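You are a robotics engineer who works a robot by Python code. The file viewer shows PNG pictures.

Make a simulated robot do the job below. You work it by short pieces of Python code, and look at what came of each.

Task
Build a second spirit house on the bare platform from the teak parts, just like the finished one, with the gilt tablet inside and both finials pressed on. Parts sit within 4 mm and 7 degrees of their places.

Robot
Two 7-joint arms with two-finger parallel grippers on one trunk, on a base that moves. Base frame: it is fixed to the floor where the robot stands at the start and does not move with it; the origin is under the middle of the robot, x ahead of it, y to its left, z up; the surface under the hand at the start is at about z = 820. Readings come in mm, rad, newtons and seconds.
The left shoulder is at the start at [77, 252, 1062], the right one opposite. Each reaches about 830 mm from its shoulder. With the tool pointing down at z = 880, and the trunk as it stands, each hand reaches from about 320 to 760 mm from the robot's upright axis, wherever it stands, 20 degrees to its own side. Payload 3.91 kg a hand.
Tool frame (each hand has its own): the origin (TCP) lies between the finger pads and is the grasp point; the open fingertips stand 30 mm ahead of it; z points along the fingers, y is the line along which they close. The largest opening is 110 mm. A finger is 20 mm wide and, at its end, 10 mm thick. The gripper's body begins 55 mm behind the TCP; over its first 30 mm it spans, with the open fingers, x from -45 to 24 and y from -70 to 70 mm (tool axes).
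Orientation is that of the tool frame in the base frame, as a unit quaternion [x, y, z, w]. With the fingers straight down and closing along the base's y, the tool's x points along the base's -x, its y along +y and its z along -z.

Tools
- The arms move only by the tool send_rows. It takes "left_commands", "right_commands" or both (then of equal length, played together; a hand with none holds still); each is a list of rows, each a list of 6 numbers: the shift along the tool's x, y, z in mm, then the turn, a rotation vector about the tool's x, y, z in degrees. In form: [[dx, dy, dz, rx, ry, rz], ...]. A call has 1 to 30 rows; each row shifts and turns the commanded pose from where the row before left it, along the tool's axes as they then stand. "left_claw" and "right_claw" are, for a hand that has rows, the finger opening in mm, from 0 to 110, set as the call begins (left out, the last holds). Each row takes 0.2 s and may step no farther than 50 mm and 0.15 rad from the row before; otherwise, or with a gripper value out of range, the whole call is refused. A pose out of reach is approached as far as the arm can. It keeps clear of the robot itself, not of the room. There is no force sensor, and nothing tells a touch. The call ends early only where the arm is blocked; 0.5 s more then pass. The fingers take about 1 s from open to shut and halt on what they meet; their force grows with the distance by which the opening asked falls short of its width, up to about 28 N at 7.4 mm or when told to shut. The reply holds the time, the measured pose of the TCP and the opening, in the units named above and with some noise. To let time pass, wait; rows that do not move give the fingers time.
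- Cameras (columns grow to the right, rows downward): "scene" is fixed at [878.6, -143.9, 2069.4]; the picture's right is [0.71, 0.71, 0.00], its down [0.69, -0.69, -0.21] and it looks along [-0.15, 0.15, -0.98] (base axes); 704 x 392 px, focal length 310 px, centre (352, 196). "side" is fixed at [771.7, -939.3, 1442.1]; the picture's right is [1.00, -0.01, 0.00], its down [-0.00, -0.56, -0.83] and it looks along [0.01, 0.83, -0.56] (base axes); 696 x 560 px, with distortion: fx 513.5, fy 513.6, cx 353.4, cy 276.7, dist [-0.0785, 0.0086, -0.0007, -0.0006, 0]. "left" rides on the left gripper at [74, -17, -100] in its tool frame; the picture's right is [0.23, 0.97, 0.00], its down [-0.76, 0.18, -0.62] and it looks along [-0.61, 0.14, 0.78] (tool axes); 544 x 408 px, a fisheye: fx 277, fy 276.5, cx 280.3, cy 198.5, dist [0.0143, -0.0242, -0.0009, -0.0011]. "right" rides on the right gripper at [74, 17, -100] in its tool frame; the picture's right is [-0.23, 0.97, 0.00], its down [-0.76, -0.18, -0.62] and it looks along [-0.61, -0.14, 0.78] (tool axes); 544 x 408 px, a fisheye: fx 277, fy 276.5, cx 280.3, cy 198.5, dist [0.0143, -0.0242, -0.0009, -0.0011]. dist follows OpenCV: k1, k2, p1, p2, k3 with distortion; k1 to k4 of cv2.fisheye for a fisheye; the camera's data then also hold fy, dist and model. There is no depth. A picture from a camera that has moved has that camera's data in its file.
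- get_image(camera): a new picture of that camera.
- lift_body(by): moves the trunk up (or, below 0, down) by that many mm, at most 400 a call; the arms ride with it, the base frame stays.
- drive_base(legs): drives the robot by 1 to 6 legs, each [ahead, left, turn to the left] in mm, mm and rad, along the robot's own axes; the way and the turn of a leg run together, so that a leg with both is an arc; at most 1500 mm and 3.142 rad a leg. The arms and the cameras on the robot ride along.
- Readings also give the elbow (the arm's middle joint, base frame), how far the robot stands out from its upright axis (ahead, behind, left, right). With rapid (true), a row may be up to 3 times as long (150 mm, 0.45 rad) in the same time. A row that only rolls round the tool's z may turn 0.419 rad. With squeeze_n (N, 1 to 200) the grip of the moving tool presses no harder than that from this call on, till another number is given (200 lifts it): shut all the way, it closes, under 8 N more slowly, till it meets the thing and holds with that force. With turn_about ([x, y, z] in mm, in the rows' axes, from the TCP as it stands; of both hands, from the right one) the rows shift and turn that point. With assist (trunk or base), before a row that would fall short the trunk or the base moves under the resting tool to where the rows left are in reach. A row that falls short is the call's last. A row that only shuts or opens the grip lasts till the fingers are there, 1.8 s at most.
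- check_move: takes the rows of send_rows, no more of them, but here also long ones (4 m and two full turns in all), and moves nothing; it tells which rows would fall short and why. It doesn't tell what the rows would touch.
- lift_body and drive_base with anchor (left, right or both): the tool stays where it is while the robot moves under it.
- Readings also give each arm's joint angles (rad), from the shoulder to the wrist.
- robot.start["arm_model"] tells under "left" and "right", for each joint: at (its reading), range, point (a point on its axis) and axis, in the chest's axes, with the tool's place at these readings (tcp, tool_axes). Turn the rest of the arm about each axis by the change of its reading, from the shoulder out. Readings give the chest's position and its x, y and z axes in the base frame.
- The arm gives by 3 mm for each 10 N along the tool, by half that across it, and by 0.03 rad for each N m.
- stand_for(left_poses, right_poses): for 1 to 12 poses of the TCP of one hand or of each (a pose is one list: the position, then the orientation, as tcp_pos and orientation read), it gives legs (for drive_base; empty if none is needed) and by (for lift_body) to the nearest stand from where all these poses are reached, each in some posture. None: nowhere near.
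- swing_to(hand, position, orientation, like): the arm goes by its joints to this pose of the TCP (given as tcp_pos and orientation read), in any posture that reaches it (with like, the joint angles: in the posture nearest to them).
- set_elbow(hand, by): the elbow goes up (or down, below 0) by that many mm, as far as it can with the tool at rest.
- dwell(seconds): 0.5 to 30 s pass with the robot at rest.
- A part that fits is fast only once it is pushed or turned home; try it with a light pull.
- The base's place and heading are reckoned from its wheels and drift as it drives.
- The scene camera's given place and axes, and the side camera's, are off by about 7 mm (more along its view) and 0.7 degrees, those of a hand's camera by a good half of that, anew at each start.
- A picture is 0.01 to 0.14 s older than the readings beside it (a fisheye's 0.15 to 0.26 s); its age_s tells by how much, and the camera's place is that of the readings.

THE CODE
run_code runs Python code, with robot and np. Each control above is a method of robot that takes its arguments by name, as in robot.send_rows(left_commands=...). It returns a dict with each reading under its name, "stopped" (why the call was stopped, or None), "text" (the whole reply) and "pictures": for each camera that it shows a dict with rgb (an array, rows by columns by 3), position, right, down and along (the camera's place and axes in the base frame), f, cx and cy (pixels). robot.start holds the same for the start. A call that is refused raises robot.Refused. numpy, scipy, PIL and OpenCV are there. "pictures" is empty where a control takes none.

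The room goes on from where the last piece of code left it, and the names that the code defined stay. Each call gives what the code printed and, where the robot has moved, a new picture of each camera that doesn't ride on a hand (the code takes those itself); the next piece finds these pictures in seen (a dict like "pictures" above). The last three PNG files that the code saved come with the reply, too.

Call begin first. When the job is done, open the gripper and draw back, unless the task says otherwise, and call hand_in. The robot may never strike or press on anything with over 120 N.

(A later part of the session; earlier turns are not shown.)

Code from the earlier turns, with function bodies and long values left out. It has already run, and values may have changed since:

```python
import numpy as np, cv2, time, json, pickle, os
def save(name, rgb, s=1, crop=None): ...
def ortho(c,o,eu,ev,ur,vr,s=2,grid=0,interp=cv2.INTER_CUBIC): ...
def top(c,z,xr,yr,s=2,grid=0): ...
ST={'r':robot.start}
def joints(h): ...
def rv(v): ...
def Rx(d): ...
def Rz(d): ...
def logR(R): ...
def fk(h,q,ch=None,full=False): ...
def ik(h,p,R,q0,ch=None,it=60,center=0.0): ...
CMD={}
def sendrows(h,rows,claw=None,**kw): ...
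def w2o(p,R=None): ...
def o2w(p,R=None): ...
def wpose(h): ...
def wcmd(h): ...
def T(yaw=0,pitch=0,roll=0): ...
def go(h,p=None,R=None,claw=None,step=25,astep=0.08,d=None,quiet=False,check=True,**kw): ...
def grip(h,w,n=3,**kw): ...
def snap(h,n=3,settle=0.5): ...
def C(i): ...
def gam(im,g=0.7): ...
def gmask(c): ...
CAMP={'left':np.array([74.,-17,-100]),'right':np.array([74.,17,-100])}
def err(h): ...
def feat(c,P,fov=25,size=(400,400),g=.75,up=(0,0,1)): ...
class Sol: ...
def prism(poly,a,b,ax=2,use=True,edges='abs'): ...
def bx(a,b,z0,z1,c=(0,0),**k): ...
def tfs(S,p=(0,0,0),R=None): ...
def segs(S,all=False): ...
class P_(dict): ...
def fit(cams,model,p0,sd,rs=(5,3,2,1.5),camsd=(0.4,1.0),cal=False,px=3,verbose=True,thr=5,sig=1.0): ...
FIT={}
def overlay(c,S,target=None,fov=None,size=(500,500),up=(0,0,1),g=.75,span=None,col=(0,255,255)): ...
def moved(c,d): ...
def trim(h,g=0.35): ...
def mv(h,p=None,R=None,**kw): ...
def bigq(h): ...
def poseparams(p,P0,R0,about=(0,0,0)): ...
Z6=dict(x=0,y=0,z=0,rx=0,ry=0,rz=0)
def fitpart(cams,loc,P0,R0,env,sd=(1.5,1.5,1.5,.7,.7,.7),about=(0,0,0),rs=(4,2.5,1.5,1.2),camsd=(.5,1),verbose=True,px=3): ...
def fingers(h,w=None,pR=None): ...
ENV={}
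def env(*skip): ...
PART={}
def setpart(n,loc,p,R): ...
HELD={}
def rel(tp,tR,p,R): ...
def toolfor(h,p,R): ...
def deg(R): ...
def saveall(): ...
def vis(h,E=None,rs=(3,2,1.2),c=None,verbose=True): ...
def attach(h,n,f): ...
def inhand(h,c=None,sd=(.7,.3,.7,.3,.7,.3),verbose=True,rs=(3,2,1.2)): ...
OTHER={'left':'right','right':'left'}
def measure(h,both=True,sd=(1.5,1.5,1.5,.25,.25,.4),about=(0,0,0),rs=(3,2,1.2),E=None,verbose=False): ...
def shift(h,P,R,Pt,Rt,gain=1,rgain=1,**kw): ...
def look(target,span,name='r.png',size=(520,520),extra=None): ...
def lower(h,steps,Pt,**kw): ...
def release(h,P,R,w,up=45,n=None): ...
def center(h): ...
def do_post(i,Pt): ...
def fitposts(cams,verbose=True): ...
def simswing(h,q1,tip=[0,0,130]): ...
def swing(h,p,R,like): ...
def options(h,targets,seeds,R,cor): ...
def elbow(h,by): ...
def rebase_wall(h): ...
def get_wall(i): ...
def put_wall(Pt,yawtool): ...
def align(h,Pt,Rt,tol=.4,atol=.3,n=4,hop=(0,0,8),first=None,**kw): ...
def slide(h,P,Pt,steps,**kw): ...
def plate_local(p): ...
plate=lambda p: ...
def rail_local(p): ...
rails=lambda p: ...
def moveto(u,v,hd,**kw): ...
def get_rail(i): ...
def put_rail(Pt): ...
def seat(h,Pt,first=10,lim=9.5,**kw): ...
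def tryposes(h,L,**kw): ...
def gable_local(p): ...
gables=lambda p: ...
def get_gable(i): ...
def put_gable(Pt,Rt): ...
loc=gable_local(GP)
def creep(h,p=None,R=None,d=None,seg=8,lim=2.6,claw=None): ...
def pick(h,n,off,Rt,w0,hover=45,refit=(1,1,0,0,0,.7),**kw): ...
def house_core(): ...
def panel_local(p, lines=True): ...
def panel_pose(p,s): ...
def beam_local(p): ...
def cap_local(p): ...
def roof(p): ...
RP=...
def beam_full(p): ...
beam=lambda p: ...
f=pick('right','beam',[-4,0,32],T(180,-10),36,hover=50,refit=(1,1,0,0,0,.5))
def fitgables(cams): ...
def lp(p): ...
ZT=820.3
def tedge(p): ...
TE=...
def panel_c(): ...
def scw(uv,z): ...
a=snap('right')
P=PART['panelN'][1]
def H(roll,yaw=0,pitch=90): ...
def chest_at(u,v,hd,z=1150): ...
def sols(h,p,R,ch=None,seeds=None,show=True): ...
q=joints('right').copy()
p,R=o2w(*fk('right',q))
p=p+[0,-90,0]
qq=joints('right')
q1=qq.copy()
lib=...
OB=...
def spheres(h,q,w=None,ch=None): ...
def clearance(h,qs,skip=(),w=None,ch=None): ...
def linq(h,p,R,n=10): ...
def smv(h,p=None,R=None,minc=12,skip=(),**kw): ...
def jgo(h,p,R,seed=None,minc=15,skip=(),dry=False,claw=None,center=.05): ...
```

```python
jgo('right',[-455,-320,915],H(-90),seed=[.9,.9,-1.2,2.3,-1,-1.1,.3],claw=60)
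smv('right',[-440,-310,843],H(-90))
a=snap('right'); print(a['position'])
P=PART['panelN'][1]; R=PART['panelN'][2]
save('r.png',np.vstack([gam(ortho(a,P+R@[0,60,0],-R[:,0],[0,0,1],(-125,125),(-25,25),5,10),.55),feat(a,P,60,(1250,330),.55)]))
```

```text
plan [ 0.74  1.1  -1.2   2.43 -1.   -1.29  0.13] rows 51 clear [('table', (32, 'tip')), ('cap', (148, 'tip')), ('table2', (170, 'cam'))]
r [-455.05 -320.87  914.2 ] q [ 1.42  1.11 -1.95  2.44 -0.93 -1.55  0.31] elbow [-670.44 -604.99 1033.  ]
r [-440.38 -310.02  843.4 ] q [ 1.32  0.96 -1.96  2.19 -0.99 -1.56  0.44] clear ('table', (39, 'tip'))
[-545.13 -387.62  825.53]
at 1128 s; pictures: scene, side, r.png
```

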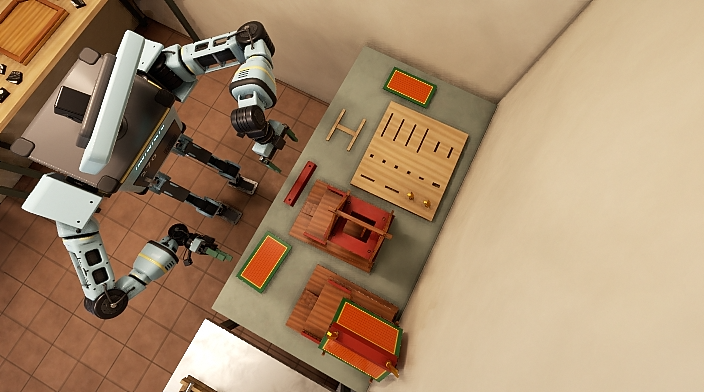

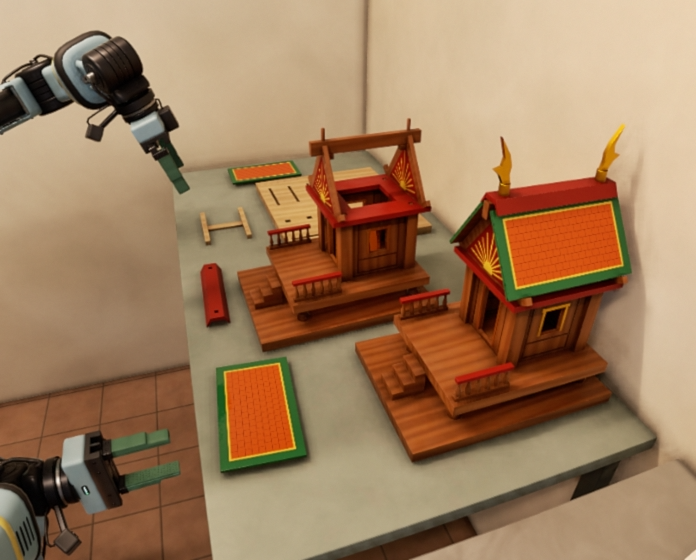

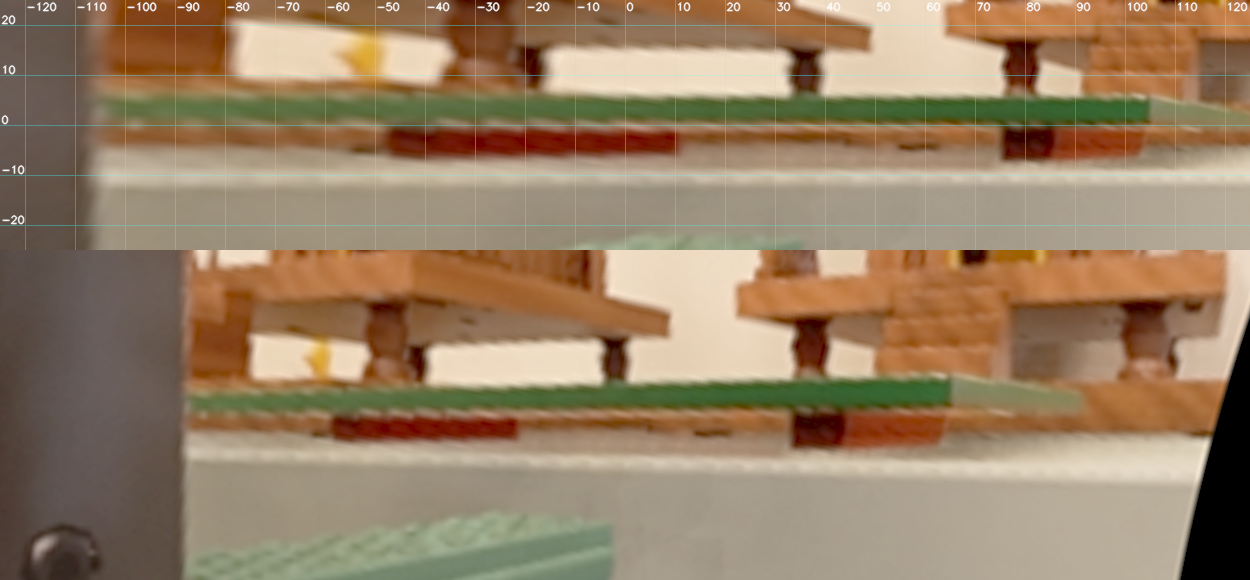

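```python
cam=R.T@(a['position']-P); print(cam)
def cleats(p): return [bx(p.cw,p.y1-p.y0,-p.ch,0,(s*p.cx,(p.y0+p.y1)/2)) for s in(-1,1)]
for x,yy in((-75,None),(-85.5,None),(-103.5,None),(48,None),(-10,None)):
    print(x,[round(cam[1]+(60-cam[1])*(X-cam[0])/(x-cam[0]),1) for X in ((-76,-66) if x<-50 else (66,76))])
KP=P_(cw=10,cx=71,y0=-35,y1=35,ch=8)
KP=fit([a,C(21)],lambda p:tfs(panel_c()+cleats(p),*poseparams(p,P,R))+ENV['plat'],{**KP,**Z6},dict(cw=2,cx=2,y0=10,y1=10,ch=.5,z=.5),rs=(6,4,2,1.2),px=1)
save('r.png',np.vstack([overlay(FIT['cams'][0],FIT['S'],P,fov=50,size=(1250,200),g=.55),overlay(FIT['cams'][1],FIT['S'],P+[0,80,0],fov=55,size=(1250,250),g=.45)]))
```

```text
[-158.13  245.71   -2.97]
-75 [np.float64(62.2), np.float64(39.9)]
-85.5 [np.float64(35.7), np.float64(10.1)]
-103.5 [np.float64(-33.5), np.float64(-67.5)]
48 [np.float64(43.8), np.float64(34.8)]
-10 [np.float64(-35.3), np.float64(-47.8)]
fit n=2198 med=0.26 | cw=11.79(0.6) cx=69.84(0.3) y0=-33.72(1.3) y1=34.91(0.8) ch=7.87(0.1) z=0.18(0.1)
at 1128 s; pictures: r.png
```

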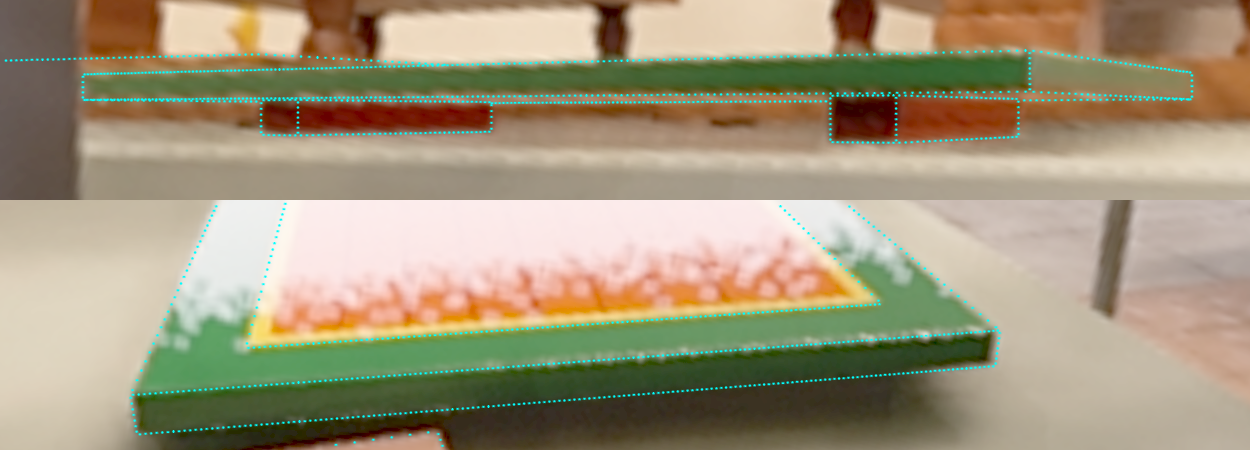

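```python
KP.update(cw=12,cx=70,y0=-35,y1=35,ch=8)
def panel_c(): return tfs(panel_local(RP),[0,-RP.pW/2,0])+cleats(KP)
for n in('panelN','panelF'): setpart(n,panel_c(),*PART[n][1:])
smv('right',[-440,-310,920],H(-90))
jgo('right',[-290,-265,960],T(-6.7),seed=[1.87,.54,-1.59,1.36,1.46,-1.45,.96],claw=110)
loc,P,R=PART['panelN']
smv('right',P+[0,0,70],R@T(-90)); f=vis('right')
P,R=fitpart([f],loc,P,R,env('panelN'),sd=(2,2,0,0,0,1),camsd=(.5,.7)); setpart('panelN',loc,P,R)
look(P,260,size=(600,450))
```

```text
r [-440.07 -310.34  919.6 ] q [ 1.46  1.06 -1.93  2.42 -0.87 -1.55  0.29] clear ('table', (39, 'tip'))
plan [ 2.07  0.59 -1.59  1.45  1.6  -1.57  0.98] rows 53 clear [('table', (-11, 'tip')), ('table2', (129, 'tip')), ('base', (136, 'tip'))]
Traceback (most recent call last):
  File "code112", line 6, in <module>
    jgo('right',[-290,-265,960],T(-6.7),seed=[1.87,.54,-1.59,1.36,1.46,-1.45,.96],claw=110)
    ~~~^^^^^^^^^^^^^^^^^^^^^^^^^^^^^^^^^^^^^^^^^^^^^^^^^^^^^^^^^^^^^^^^^^^^^^^^^^^^^^^^^^^^
RuntimeError: clearance
at 1130 s; pictures: scene, side
```

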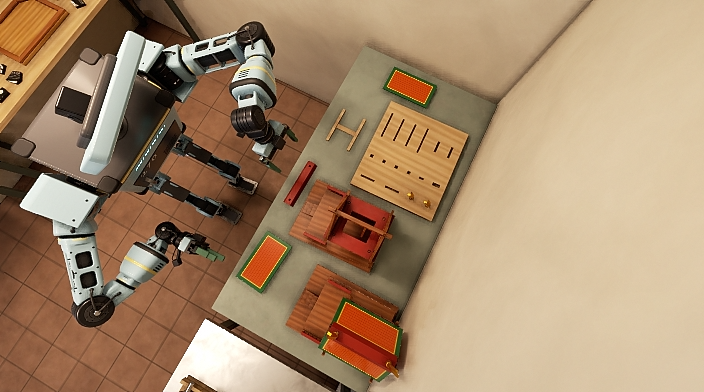

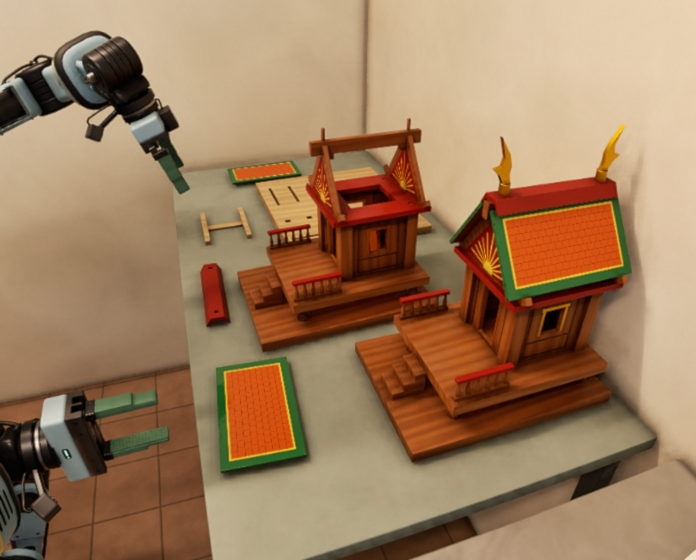

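```python
smv('right',[-290,-290,990],H(-90))
smv('right',[-290,-270,970],T(-6.7),claw=110)
loc,P,R=PART['panelN']
smv('right',P+[0,0,70],R@T(-90)); f=vis('right')
P,R=fitpart([f],loc,P,R,env('panelN'),sd=(2,2,0,0,0,1),camsd=(.5,.7)); setpart('panelN',loc,P,R)
look(P,260,size=(600,450))
```

```text
r [-289.78 -289.5   990.8 ] q [ 1.73  0.92 -1.71  2.14 -0.44 -1.29  0.23] clear ('table', (68, 'tip'))
r [-289.32 -269.46  969.8 ] q [ 1.82  0.56 -1.17  1.45  1.35 -1.83  0.95] clear ('table', (92, 'tip'))
r [-282.83 -258.3   898.2 ] q [ 1.72  0.52 -1.23  1.39  1.27 -1.7   0.93] clear ('table', (45, 'tip'))
vis 386 n 674 med 0.23 dp [-0.33 -0.54 -0.58  0.05  0.85  0.02] vs cmd [ 0.03 -0.25 -0.09] [0.04 0.03 0.12]
fit n=678 med=0.21 | x=0.82(0.2) y=-0.15(0.3) rz=0.02(0.1)
at 1140 s; pictures: scene, side, r.png
```

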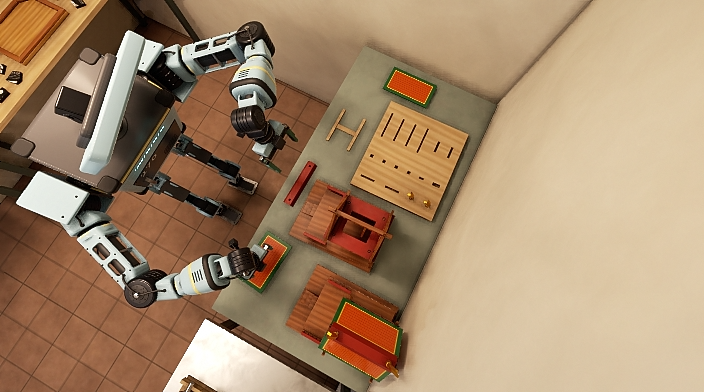

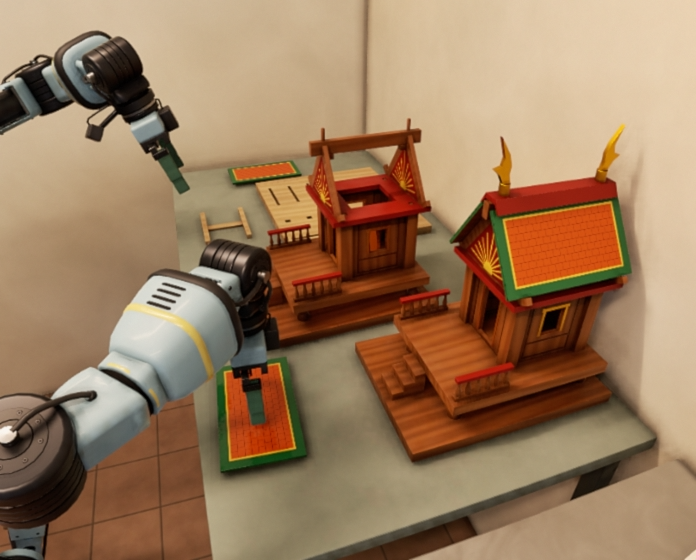

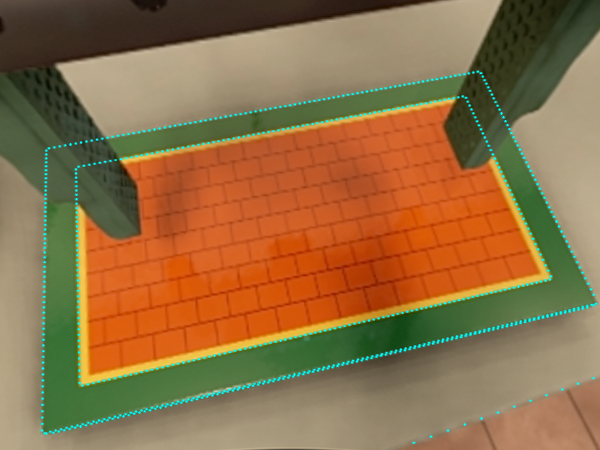

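```python
creep('right',P+[0,0,38],R@T(-90))
for dz in(2,2,1.5): go('right',d=[0,0,-dz-.3],quiet=True,check=False); print(wcmd('right')[0][2],err('right')[0])
def relpanel(h,n,prel,Rrel,sd=(4,4,.5,0,0,3),rs=(8,5,3,1.5)):
    c=snap(h); P0,R0=c['tp']+c['tR']@prel,c['tR']@Rrel; P0[2]=828.5; R0=Rz(deg(R0)[2])
    P,R=fitpart([c],PART[n][0],P0,R0,env(n),sd=sd,rs=rs,camsd=(.6,1)); setpart(n,PART[n][0],[P[0],P[1],828.5],R)
    f=FIT['cams'][0]; pr,Rr=rel(f['tp'],f['tR'],P,R); print(n,P,deg(R)[2],'rel',pr,deg(Rr@Rrel.T)); return pr,Rr
pr,Rr=rel(*wcmd('right'),P,R); pr,Rr=relpanel('right','panelN',pr,Rr)
pc,Rc=wcmd('right'); go('right',pc+[0,-10,0],Rz(-5)@Rc,step=3,astep=.02)
pr,Rr=relpanel('right','panelN',pr,Rr); look(PART['panelN'][1],260,size=(600,450))
```

```text
864.1999999999987 [-0.56 -0.63  0.05]
861.899999999998 [-0.4  -1.12  2.41]
860.0999999999974 [-0.64  0.04  4.1 ]
fit n=710 med=0.16 | x=0.90(0.1) y=0.61(0.4) z=-0.42(0.2) rz=-0.14(0.1)
panelN [-281.35 -259.25  828.08] 83.28257289762341 rel [ 0.36  0.64 35.45] [-0.05  0.02  0.18]
r at [-282.12 -267.18  863.  ] err [-0.35  2.3   3.03] [-0.07 -0.32 -0.05] open 109.2 q [ 1.66  0.53 -1.23  1.37  1.22 -1.64  0.98]
fit n=719 med=0.17 | x=1.50(0.2) y=0.73(0.4) z=-0.57(0.3) rz=0.49(0.1)
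panelN [-280.73 -266.11  827.93] 78.50116110846375 rel [ 0.32  1.2  35.47] [ 0.05  0.24 -0.45]
at 1149 s; pictures: scene, side, r.png
```

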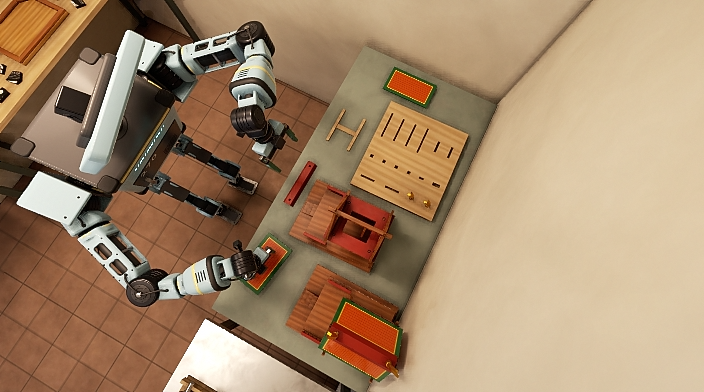

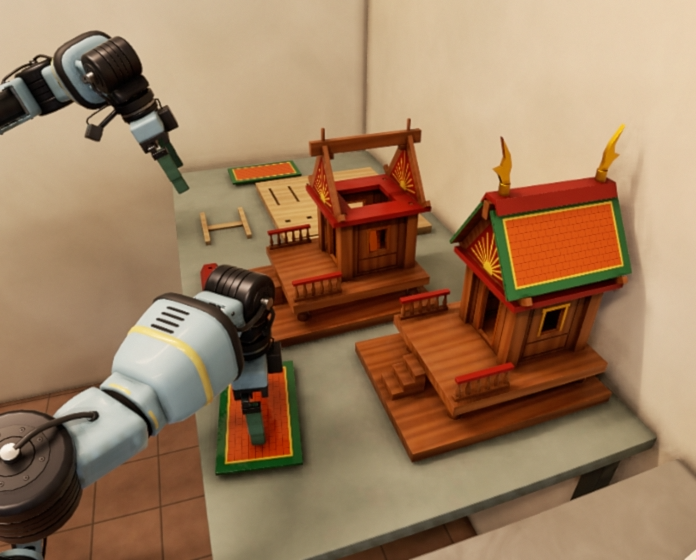

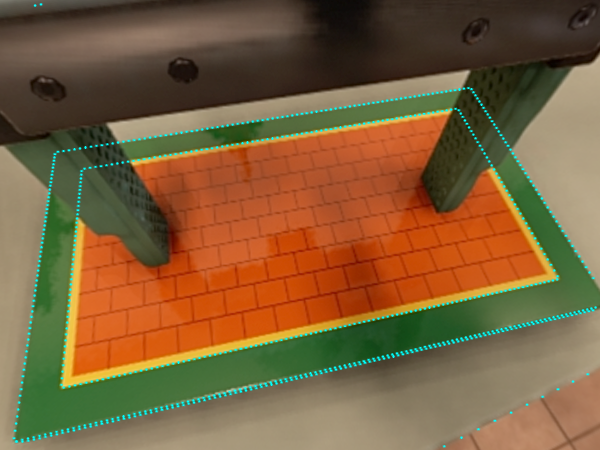

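```python
def drag(h,n,pt,yaw,pr,Rr,step=6):
    P,R=PART[n][1:]; pc,Rc=wcmd(h); dR=Rz(yaw-deg(R)[2]); e=err(h)[0]; e[2]=0
    pa=pc+e; pn=np.array([pt[0],pt[1],P[2]])+dR@(pa-P); pn[2]=pc[2]
    d=pn-pa; L=np.linalg.norm(d)
    go(h,pn+(d/L*1.2 if L>3 else 0),dR@Rc,step=step,astep=.04,quiet=True); print('give',err(h)[0])
    return relpanel(h,n,pr,Rr)
go('right',d=[0,0,.7],quiet=True,check=False)
for pt,yw in(((-276,-290),55),((-274,-305),25),((-274,-305),-1.9)): pr,Rr=drag('right','panelN',pt,yw,pr,Rr)
uedge=lambda v: TE.a+TE.k*v/1000
pr,Rr=drag('right','panelN',(uedge(-303)-25+105,-305.5),-1.9,pr,Rr,step=4)
go('right',d=[0,0,40],quiet=True,step=5); trim('right'); 
c=snap('right'); loc,P,R=PART['panelN']; P,R=fitpart([c],loc,P,R,env('panelN'),sd=(2,2,0,0,0,1),camsd=(.6,1)); setpart('panelN',loc,P,R)
print('overhang',uedge((P+R@[-105,0,0])[1])-(P+R@[-105,0,0])[0]); look(P,300,size=(600,450))
```

```text
give [-0.09  0.93  2.87]
fit n=335 med=0.42 | x=2.05(0.2) y=1.04(0.4) z=-0.72(0.3) rz=-0.07(0.1)
panelN [-275.92 -289.99  827.78] 54.799783907270594 rel [ 0.29  2.53 35.77] [ 0.   -0.22  0.13]
give [-1.63  0.75  2.79]
fit n=347 med=0.39 | x=1.30(0.2) y=0.54(0.3) z=0.04(0.2) rz=0.44(0.1)
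panelN [-275.27 -305.17  828.54] 25.15665900628077 rel [ 0.24  3.1  34.91] [-0.04 -0.06 -0.42]
give [-0.9  -0.15  2.42]
fit n=251 med=0.45 | x=1.69(0.3) y=-0.71(0.5) z=-0.01(0.3) rz=0.35(0.1)
panelN [-273.72 -305.91  828.49] -0.9010546296749565 rel [-0.3   5.12 35.03] [ 0.07  0.06 -0.35]
give [-0.17  1.08  2.92]
fit n=214 med=0.57 | x=-0.46(0.4) y=0.10(0.6) z=-0.01(0.3) rz=-0.37(0.1)
panelN [-298.5  -303.57  828.49] -2.6238355744602115 rel [-0.15  4.57 35.05] [-0.03 -0.03  0.36]
fit n=265 med=0.29 | x=-0.58(0.3) y=-0.14(0.5) rz=0.11(0.1)
overhang 27.30055936546222
at 1165 s; pictures: scene, side, r.png
```

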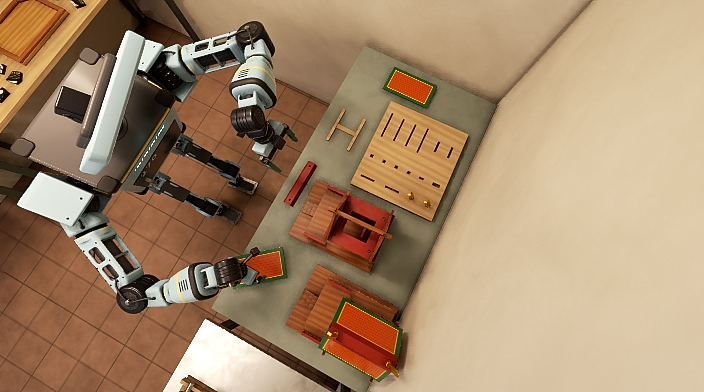

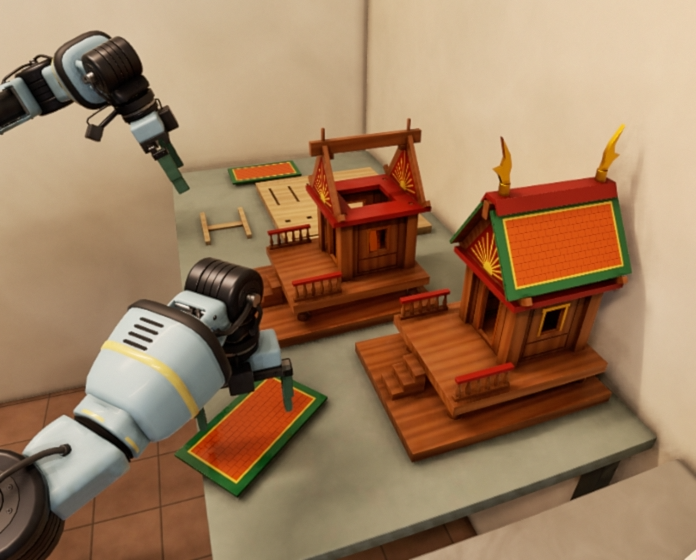

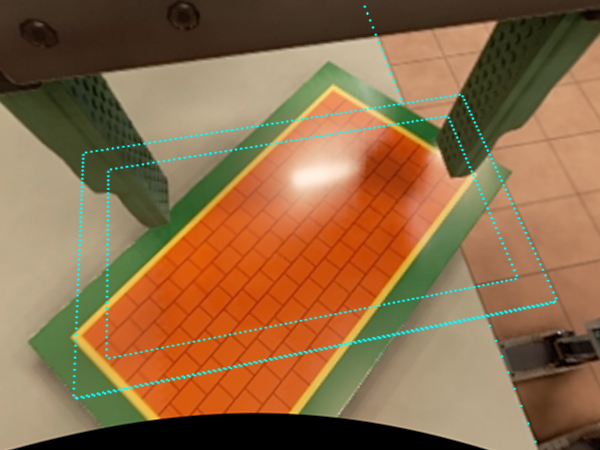

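```python
def findpanel(c,n,rad=170):
    loc,P,R=PART[n]; xr=(P[0]-rad,P[0]+rad); yr=(P[1]-rad,P[1]+rad)
    im=top(c,834.2,xr,yr,1).astype(float); cm=dict(c); cm['rgb']=gmask(c)*255
    ok=ortho(cm,[0,0,834.2],[1,0,0],[0,1,0],xr,yr,1,interp=cv2.INTER_NEAREST)>0
    r,g,b=im[...,0],im[...,1],im[...,2]
    O=(r>150)&(b<.33*r)&(g<.62*r)&ok; G=(g>r*1.12)&(g>b*1.25)&ok; X=ok&~O&~G&(b>.5*r)&(np.abs(r-g)<.25*r)
    best=None
    for yw in np.arange(0,180,2.):
        k=np.zeros((261,261),np.float32); yy,xx=np.mgrid[130:-131:-1,-130:131]; cs,sn=np.cos(np.radians(yw)),np.sin(np.radians(yw)); a=np.abs(xx*cs+yy*sn); bb=np.abs(-xx*sn+yy*cs)
        inn=(a<89)&(bb<44); al=(a<105)&(bb<60); bd=al&~((a<92)&(bb<47))
        sc_=cv2.filter2D(O.astype(np.float32),-1,inn.astype(np.float32),borderType=0)+cv2.filter2D(G.astype(np.float32),-1,bd.astype(np.float32),borderType=0)-cv2.filter2D(X.astype(np.float32),-1,al.astype(np.float32),borderType=0)
        i=np.unravel_index(sc_.argmax(),sc_.shape)
        if best is None or sc_[i]>best[0]: best=(sc_[i],xr[0]+i[1],yr[1]-i[0],yw)
    y0=deg(R)[2]; yw=y0+(best[3]-y0+90)%180-90
    P,R=fitpart([c],loc,[best[1],best[2],828.4],Rz(yw),env(n),sd=(3,3,0,0,0,2),rs=(6,4,2,1.2),camsd=(.6,1),verbose=False)
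    setpart(n,loc,P,R); cl=np.array([P+R@[x,y,0] for x in(-76,76) for y in(-35,35)])
    print(n,P,'yaw %.2f'%deg(R)[2],'n',FIT['n'],'med %.2f'%FIT['med'],'cleats in by %.1f'%(cl[:,0]-uedge(cl[:,1])).min())
    return P,R
mv('right',[-300,-320,960],T(-90)); c=snap('right'); P,R=findpanel(c,'panelN'); look(P,330,size=(600,450))
```

```text
panelN [-291.78 -290.37  828.4 ] yaw 36.90 n 511 med 0.16 cleats in by 3.4
at 1167 s; pictures: scene, side, r.png
```

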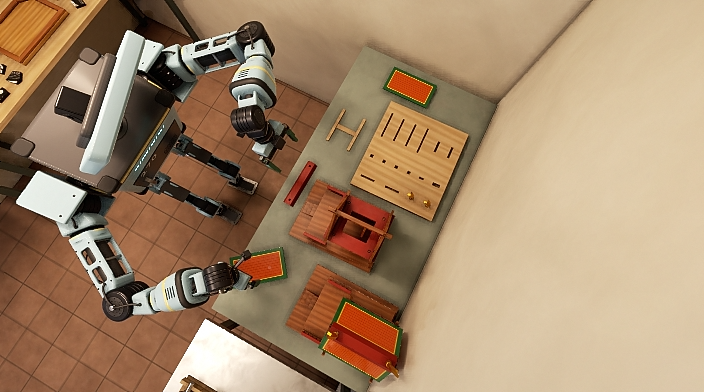

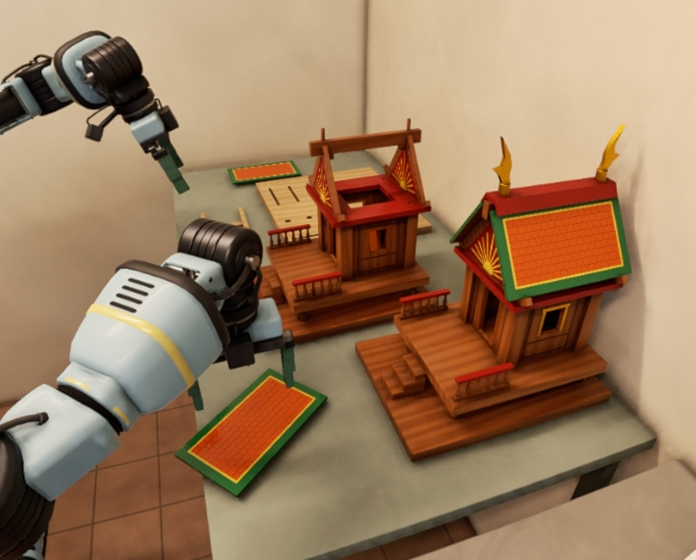

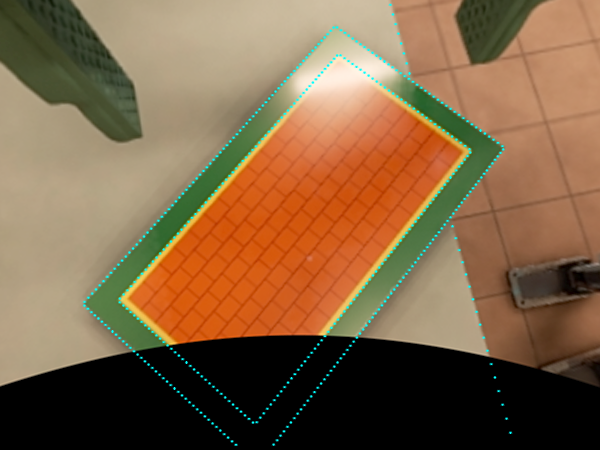

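```python
def edgepose(P,R,lead,gap):
    Rt=Rz(deg(R)[2]-lead)@T(-90); fp=P+R@[70,60.1+10+gap,0]; p=fp-Rt@[0,60,0]; p[2]=854; return p,Rt
def turnpush(h,n,da,lead=8):
    loc,P,R=PART[n]; piv=P+R@[-70,0,0]
    for t in np.linspace(0,1,5)[1:]:
        dR=Rz(da*t); go(h,*edgepose(piv+dR@(P-piv),dR@R,lead,0),step=5,quiet=True,check=False)
    print('give',err(h)[0]); return findpanel(snap(h),n)
p,Rt=edgepose(P,R,8,8); smv('right',p+[0,0,40],Rt); f=vis('right'); creep('right',p)
P,R=turnpush('right','panelN',-14)
P,R=turnpush('right','panelN',-14)
look(P,330,size=(600,450))
```

```text
r [-335.68 -215.11  893.1 ] q [ 1.7   0.53 -1.27  1.62  1.28 -1.71  2.1 ] clear ('table', (41, 'tip'))
vis 395 n 279 med 0.17 dp [ 0.54  0.68 -0.73 -0.84 -0.75  1.08] vs cmd [ 0.46 -0.65 -1.4 ] [-0.18 -0.16 -0.21]
give [-0.53  1.43 -0.04]
panelN [-285.8  -306.64  828.4 ] yaw 24.19 n 267 med 0.19 cleats in by 7.4
give [-1.19  1.04  0.  ]
panelN [-283.71 -324.1   828.4 ] yaw 11.84 n 233 med 0.17 cleats in by 11.6
at 1185 s; pictures: scene, side, r.png
```

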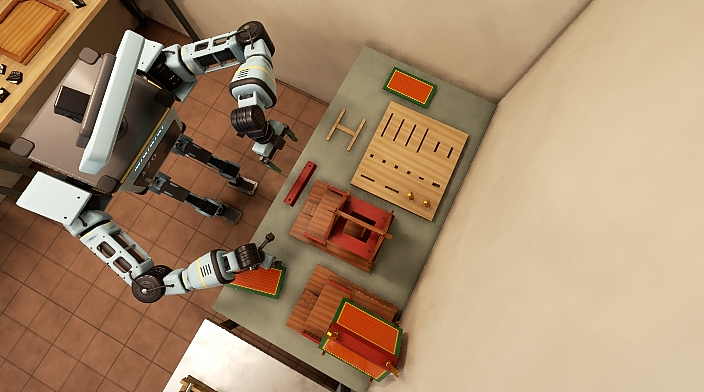

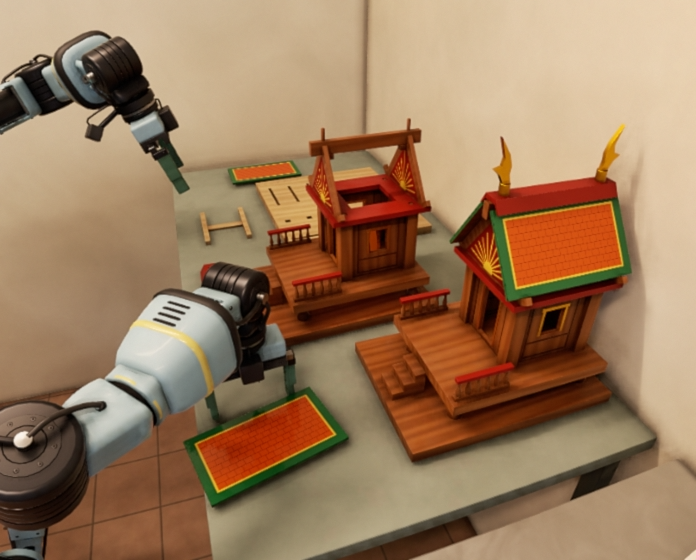

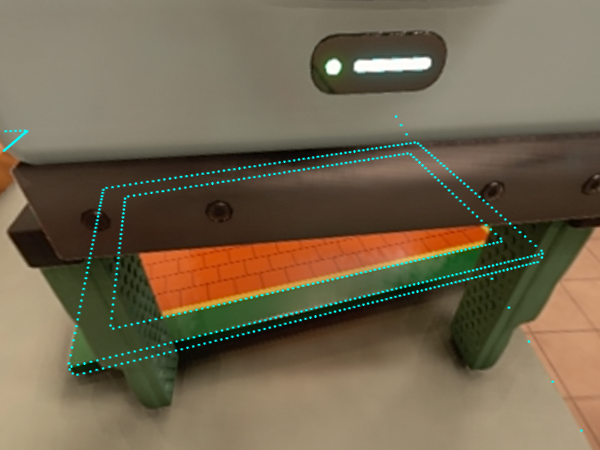

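```python
P,R=turnpush('right','panelN',-14,lead=5)
go('right',d=[0,5,0],quiet=True); go('right',d=[0,0,80],quiet=True); trim('right')
smv('right',P+[20,0,130],T(-2),claw=84); P,R=findpanel(snap('right'),'panelN')
def endpush(h,n,target,yaw=-1.9,maxd=1e9):
    "push the far end toward the robot until the near end overhangs by target"
    loc,P,R=PART[n]; Rt=Rz(yaw)@T(0); ax=Rz(yaw)[:,0]; e=P+R@[-105,0,0]; d=min(maxd,target-(uedge(e[1])-e[0]))
    p=P+R@[105,0,0]+ax*10; p[2]=854
    smv(h,p+ax*9+[0,0,35],Rt,claw=84); vis(h); creep(h,p+ax*9); creep(h,p-ax*d,seg=15,lim=4)
    go(h,d=ax*5,quiet=True); go(h,d=[0,0,50],quiet=True); trim(h)
    setpart(n,loc,P-ax*d,R); smv(h,P-ax*(d-10)+[0,0,130]); P,R=findpanel(snap(h),n); e=P+R@[-105,0,0]; print('overhang',uedge(e[1])-e[0]); return P,R
P,R=endpush('right','panelN',25)
look(P,330,size=(600,450))
```

```text
give [-1.14  1.08  0.56]
panelN [-284.62 -341.68  828.4 ] yaw -0.59 n 228 med 0.12 cleats in by 16.7
r [-264.78 -342.91  958.4 ] q [ 1.84  0.65 -1.23  1.32  1.37 -1.75  0.67] clear ('table', (83, 'tip'))
panelN [-284.69 -341.9   828.4 ] yaw -0.62 n 464 med 0.18 cleats in by 16.6
Traceback (most recent call last):
  File "code118", line 12, in <module>
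    P,R=endpush('right','panelN',25)
        ~~~~~~~^^^^^^^^^^^^^^^^^^^^^
  File "code118", line 9, in endpush
    smv(h,p+ax*9+[0,0,35],Rt,claw=84); vis(h); creep(h,p+ax*9); creep(h,p-ax*d,seg=15,lim=4)
    ~~~^^^^^^^^^^^^^^^^^^^^^^^^^^^^^^
RuntimeError: right hand would fall short: row 4 (row 4: the arm is stretched; short by 7.0 mm and 0.0 rad; the last pose is in reach with the trunk moved by -50.0 mm; with assist the robot looks for a place from which the rows are in reach)
at 1197 s; pictures: scene, side
```

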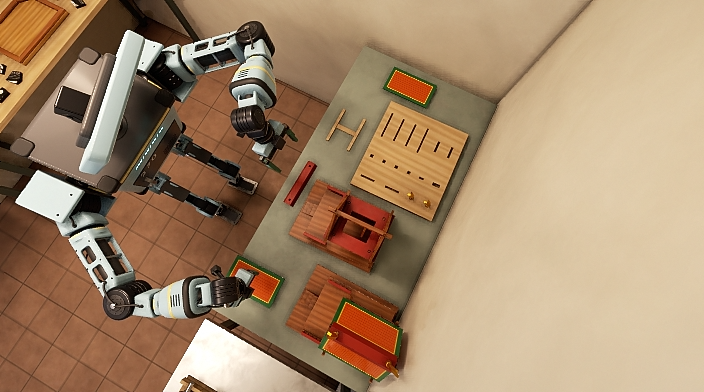

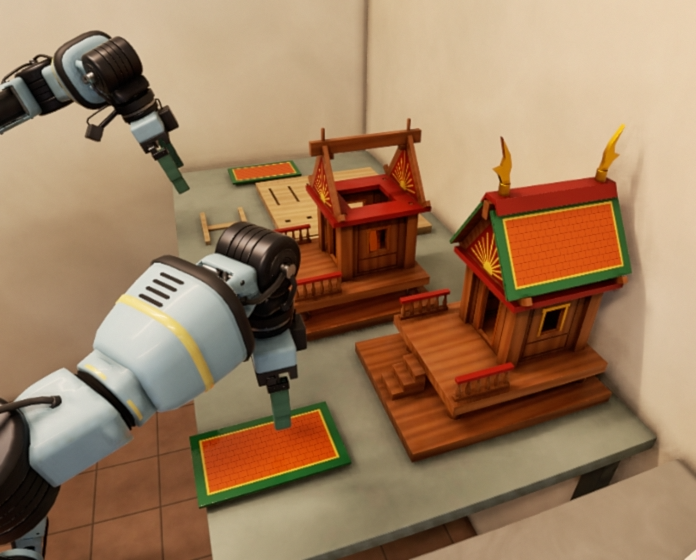

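```python
def pressdrag(h,n,d,Rt,zc=861.3):
    loc,P,R=PART[n]; d=np.array([d[0],d[1],0.]); L=np.linalg.norm(d)
    smv(h,P+[0,0,65],R@Rt,claw=110); vis(h); creep(h,P+[0,0,39],R@Rt); go(h,[P[0],P[1],zc],quiet=True,check=False,step=2)
    go(h,d=d*(L+1.5)/L,quiet=True,step=5); print('give',err(h)[0])
    go(h,d=[0,0,8],quiet=True,step=2); go(h,d=[0,0,90],quiet=True); trim(h)
    setpart(n,loc,P+d,R); P,R=findpanel(snap(h),n); e=P+R@[-105,0,0]; print('overhang',uedge(e[1])-e[0]); return P,R
smv('right',P+[0,0,110],R@T(-90))
P,R=pressdrag('right','panelN',[-13.5,0],T(-90))
look(P,330,size=(600,450))
```

```text
r [-285.02 -342.7   939.3 ] q [ 1.76  0.69 -1.17  1.44  1.34 -1.76  2.27] clear ('table', (85, 'tip'))
r [-284.6  -342.11  893.6 ] q [ 1.69  0.69 -1.19  1.42  1.29 -1.68  2.25] clear ('table', (40, 'tip'))
vis 400 n 627 med 0.18 dp [-0.58  0.64 -0.21  0.7  -0.02 -0.41] vs cmd [-0.59  0.2   0.36] [ 0.2   0.08 -0.12]
give [0.82 0.39 2.76]
panelN [-295.96 -342.24  828.4 ] yaw -0.43 n 590 med 0.23 cleats in by 5.2
overhang 22.842714599349733
at 1214 s; pictures: scene, side, r.png
```

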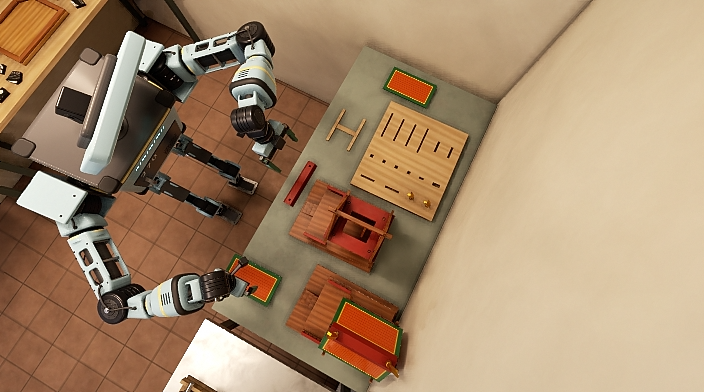

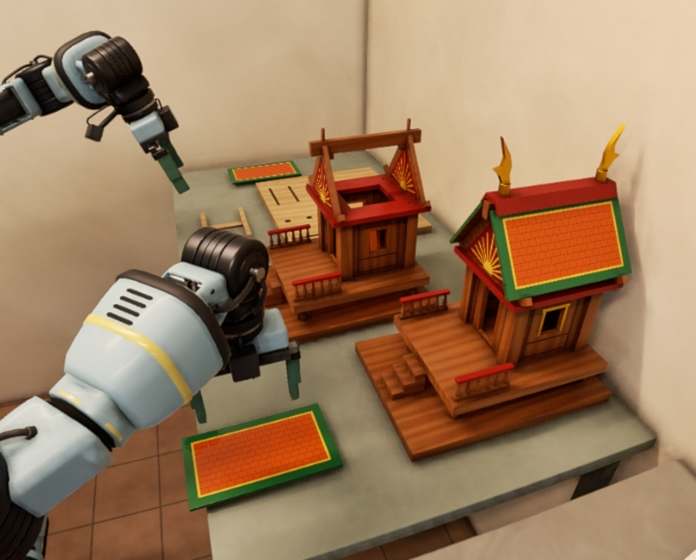

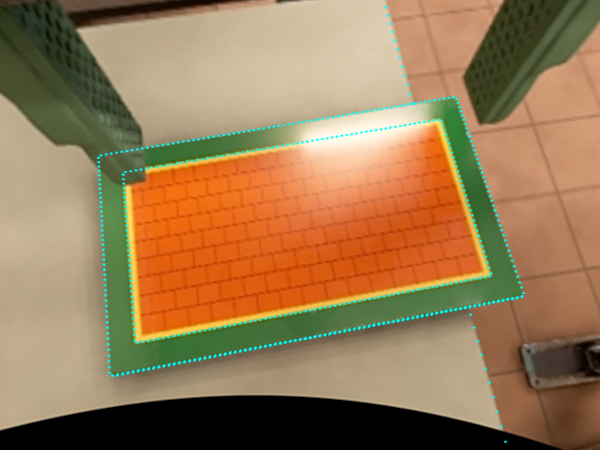

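```python
smv('right',[-290,-320,980],T(-7),claw=30)
smv('right',[-290,-320,1000],H(-90))
smv('right',[-450,-340,925],H(-90))
loc,P,R=PART['panelN']; GO=np.array([-118,0,2.85])
smv('right',P+R@(GO+[-35,0,0]),R@H(-90))
f=vis('right'); P2,R2=fitpart([f],loc,P,R,env('panelN'),sd=(1,1,.5,.3,.3,.3),camsd=(.3,.5))
S=FIT['S']+[Sol(s.V,s.E) for s in fingers('right',pR=(f['tp'],f['tR']))[:2]]
save('r.png',overlay(f,S,P+R@[-90,0,0],span=190,size=(1000,520)))
```

```text
r [-290.76 -320.1   981.2 ] q [ 1.85  0.67 -1.2   1.46  1.4  -1.81  0.88] clear ('table', (108, 'tip'))
r [-290.15 -319.57 1001.7 ] q [ 1.97  0.98 -1.98  2.16 -0.42 -1.26  0.37] clear ('table', (100, 'body'))
r [-450.92 -339.39  926.1 ] q [ 1.64  1.15 -2.15  2.46 -0.9  -1.55  0.39] clear ('table', (91, 'body'))
r [-449.49 -341.61  829.9 ] q [ 1.41  1.01 -2.1   2.17 -1.02 -1.58  0.55] clear ('table', (48, 'tip'))
vis 402 n 741 med 0.27 dp [ 0.2   0.64  0.08 -0.9   1.59  0.51] vs cmd [-0.41  0.52 -0.68] [0.07 0.22 0.13]
fit n=744 med=0.26 | x=0.18(0.8) y=-0.01(0.4) z=0.08(0.2) rx=0.08(0.1) ry=-0.10(0.1) rz=-0.06(0.2)
at 1230 s; pictures: scene, side, r.png
```

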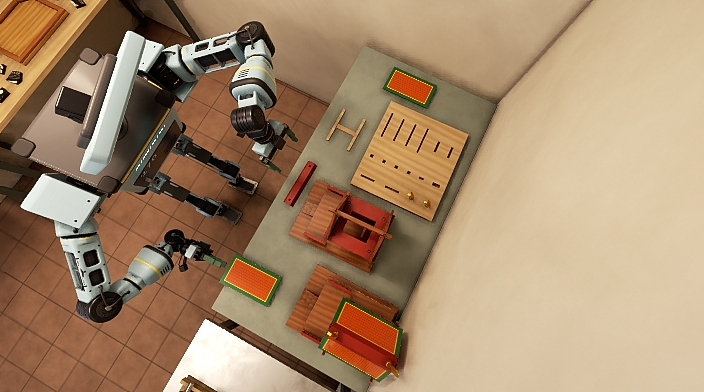

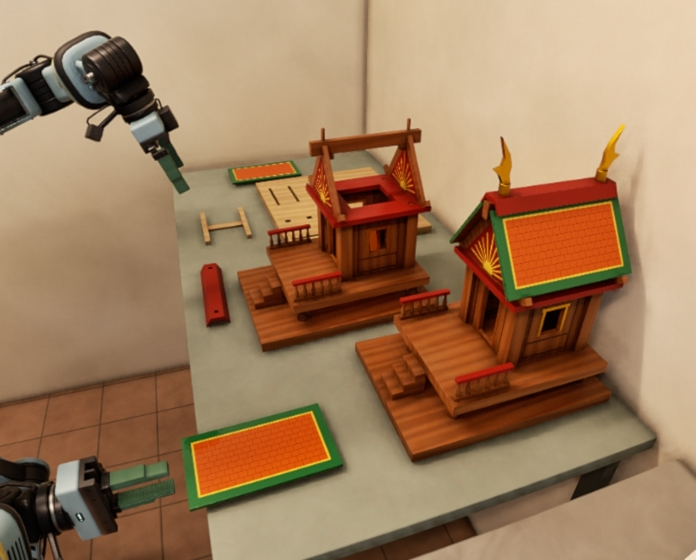

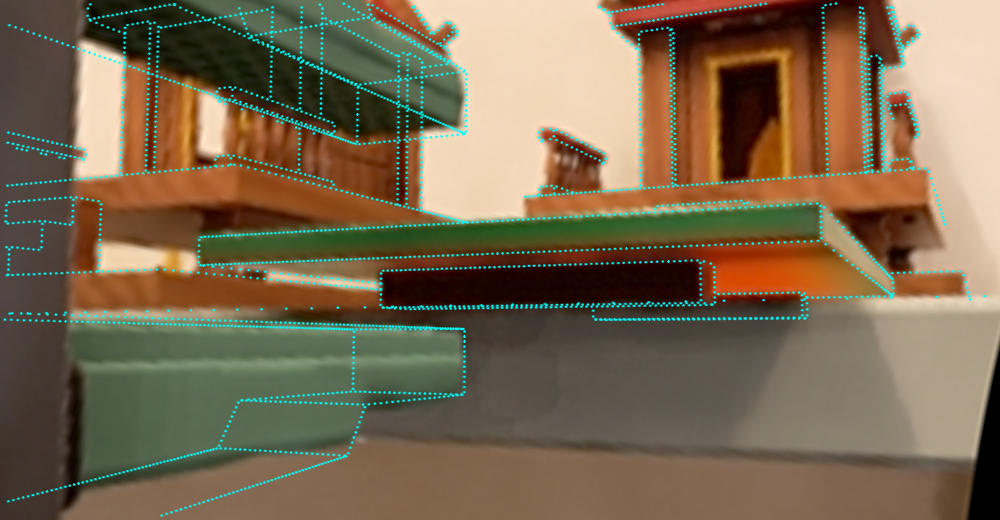

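```python
ENV['slab']=[prism([(uedge(-505)+.7,-505),(280,-505),(320,790),(uedge(790)+.7,790)],ZT-30,ZT-.3,use=False)]
creep('right',P+R@(GO+[-8,0,0]),R@H(-90),lim=3); f=vis('right')
creep('right',P+R@GO,R@H(-90),lim=3); f=vis('right')
print('tool in panel',R.T@(f['tp']-P))
w=grip('right',0,2); print('width',w,*err('right')); attach('right','panelN',f); print(HELD['right'][1])
go('right',d=[0,0,12],step=3,quiet=True); print(*err('right'))
p2,R2,t=inhand('right',sd=(1,.5,1,1.5,1,.7),rs=(5,3,2,1.2)); print(p2,deg(R2@HELD['right'][2].T))
save('r.png',overlay(t,tfs(PART['panelN'][0],p2,R2),p2+R2@[-60,0,0],span=220,size=(1000,400),up=(0,-1,0)))
```

```text
vis 403 n 695 med 0.25 dp [ 0.37  0.62 -0.12 -1.09  2.68  0.94] vs cmd [-0.13 -0.22  0.94] [0.13 0.24 0.19]
vis 404 n 635 med 0.23 dp [ 0.12  0.7  -0.25 -1.27  2.23  0.08] vs cmd [-0.54  0.51 -0.66] [ 0.31 -0.2  -0.3 ]
tool in panel [-118.55    0.51    2.19]
width 5.0 [-0.1  -0.29  0.51] [-0.2  -0.51 -0.14]
[ -0.1    2.6  118.54]
[ 0.31 -0.34  0.2 ] [-0.28 -0.11 -0.16]
fit n=172 med=0.19 | x=-0.20(0.3) y=0.61(0.2) z=0.43(0.8) rx=0.16(0.1) ry=0.11(0.2) rz=0.57(0.2)
[ -0.09   2.87 118.97] [0.16 0.11 0.57]
at 1239 s; pictures: scene, side, r.png
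```

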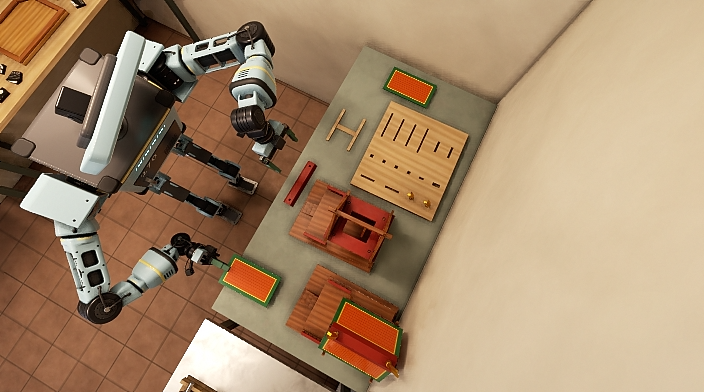

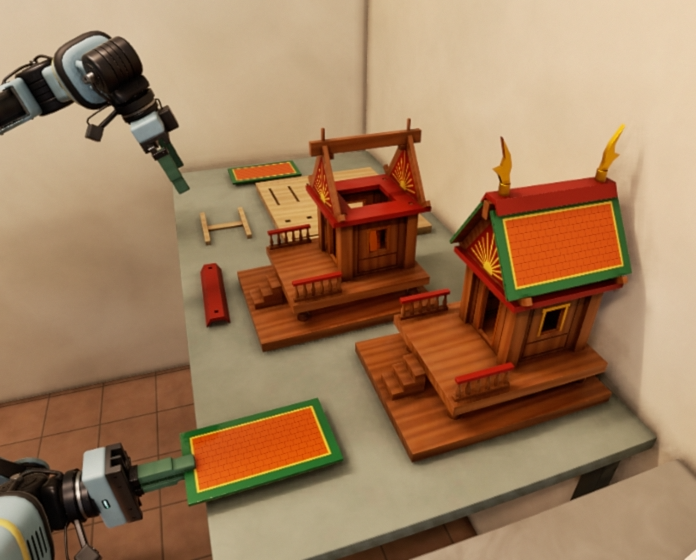

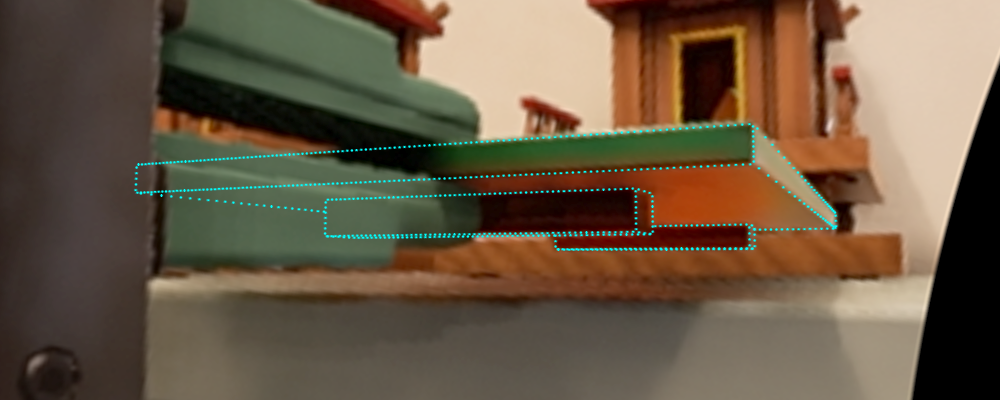

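```python
HELD['right']=('panelN',p2,R2)
smv('right',[-414,-341,900],skip=('table',)); smv('right',[-380,-300,1050]); 
for n,p,R_,ch in [('obs',[-50,185,1150],T(290,50),chest_at(-660,20,0)),('pinch',[-365,600,831],H(90),chest_at(-870,200,0)),('pinch-',[-365,600,831],H(-90),chest_at(-870,200,0)),('place',[-118,46,1092],Rx(-54.7)@H(90),chest_at(-660,-20,0)),('press',[-66,680,864],T(90),chest_at(-500,100,10)),('press0',[50,680,864],T(0),chest_at(-500,150,5))]:
    print(n); sols('left',p,R_,ch)
q=joints('left').copy(); print(q); q[5]=.4; q[1]+=.35
p,R_=o2w(*fk('left',q)); print(p,R_[:,2])
```

```text
r [-414.05 -341.26  899.  ] q [ 1.54  1.1  -2.    2.3  -0.87 -1.48  0.43] clear ('mbase', (89, 'held'))
r [-377.83 -301.2  1050.8 ] q [ 1.86  1.06 -1.79  2.51 -0.36 -1.5   0.14] clear ('table', (78, 'tip'))
obs
    [ 2.21  0.78 -1.46  1.45 -1.01  1.08  2.54] m 0.46 elbow [-348.27  486.11 1191.37]
    [ 2.03  0.75 -1.17  1.45  1.95 -1.2  -0.53] m 0.80 elbow [-337.9   479.02 1154.23]
pinch
    [ 0.2   0.32  0.2   1.87 -2.03  0.13  0.83] m 0.64 elbow [-861.35  563.14  830.26]
    [ 1.44  1.22 -1.94  1.87 -1.07 -1.13  0.87] m 0.63 elbow [-699.05  755.38 1055.44]
pinch-
    [ 0.19  0.37  0.17  1.87 -2.24  0.09 -2.07] m 0.62 elbow [-862.59  575.51  835.17]
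    [ 1.39  1.23 -1.87  1.87 -1.08 -1.11 -2.28] m 0.64 elbow [-703.77  756.02 1051.82]
    [ 0.18  0.41  0.13  1.87  0.38 -0.06  1.62] m 0.64 elbow [-863.2   588.16  840.69]
place
    [ 2.66  0.13 -2.36  2.18 -2.79  1.63 -1.32] m 0.07 elbow [-318.48  253.52 1320.13]
    [ 1.25  0.28 -0.97  2.18 -0.48 -1.5   0.33] m 0.33 elbow [-355.08  301.03  924.5 ]
    [ 2.21  0.41 -1.92  2.18  0.04 -1.74  1.28] m 0.27 elbow [-286.68  338.41 1188.55]
press
    [ 1.9   1.12 -1.65  1.36 -1.59  1.37 -1.5 ] m 0.64 elbow [-367.98  670.84 1116.79]
    [ 1.95  1.12 -1.74  1.36  1.59 -1.34  1.64] m 0.67 elbow [-366.45  670.75 1124.01]
    [ 1.65 -0.15  1.28  1.36 -1.15 -1.7   0.27] m 0.25 elbow [-172.76  391.68 1025.7 ]
press0
    [ 1.37  0.64 -0.38  1.03 -2.42  1.83  3.  ] m 0.01 elbow [-246.71  616.9   996.58]
    [ 1.97  0.88 -1.79  1.03  1.68 -1.33  0.05] m 0.67 elbow [-250.55  664.33 1122.96]
[ 2.25  0.68 -1.44  1.81 -1.65  1.64 -2.03]
[-251.91  143.9  1258.26] [ 0.76 -0.64 -0.1 ]
at 1243 s; pictures: scene, side
```

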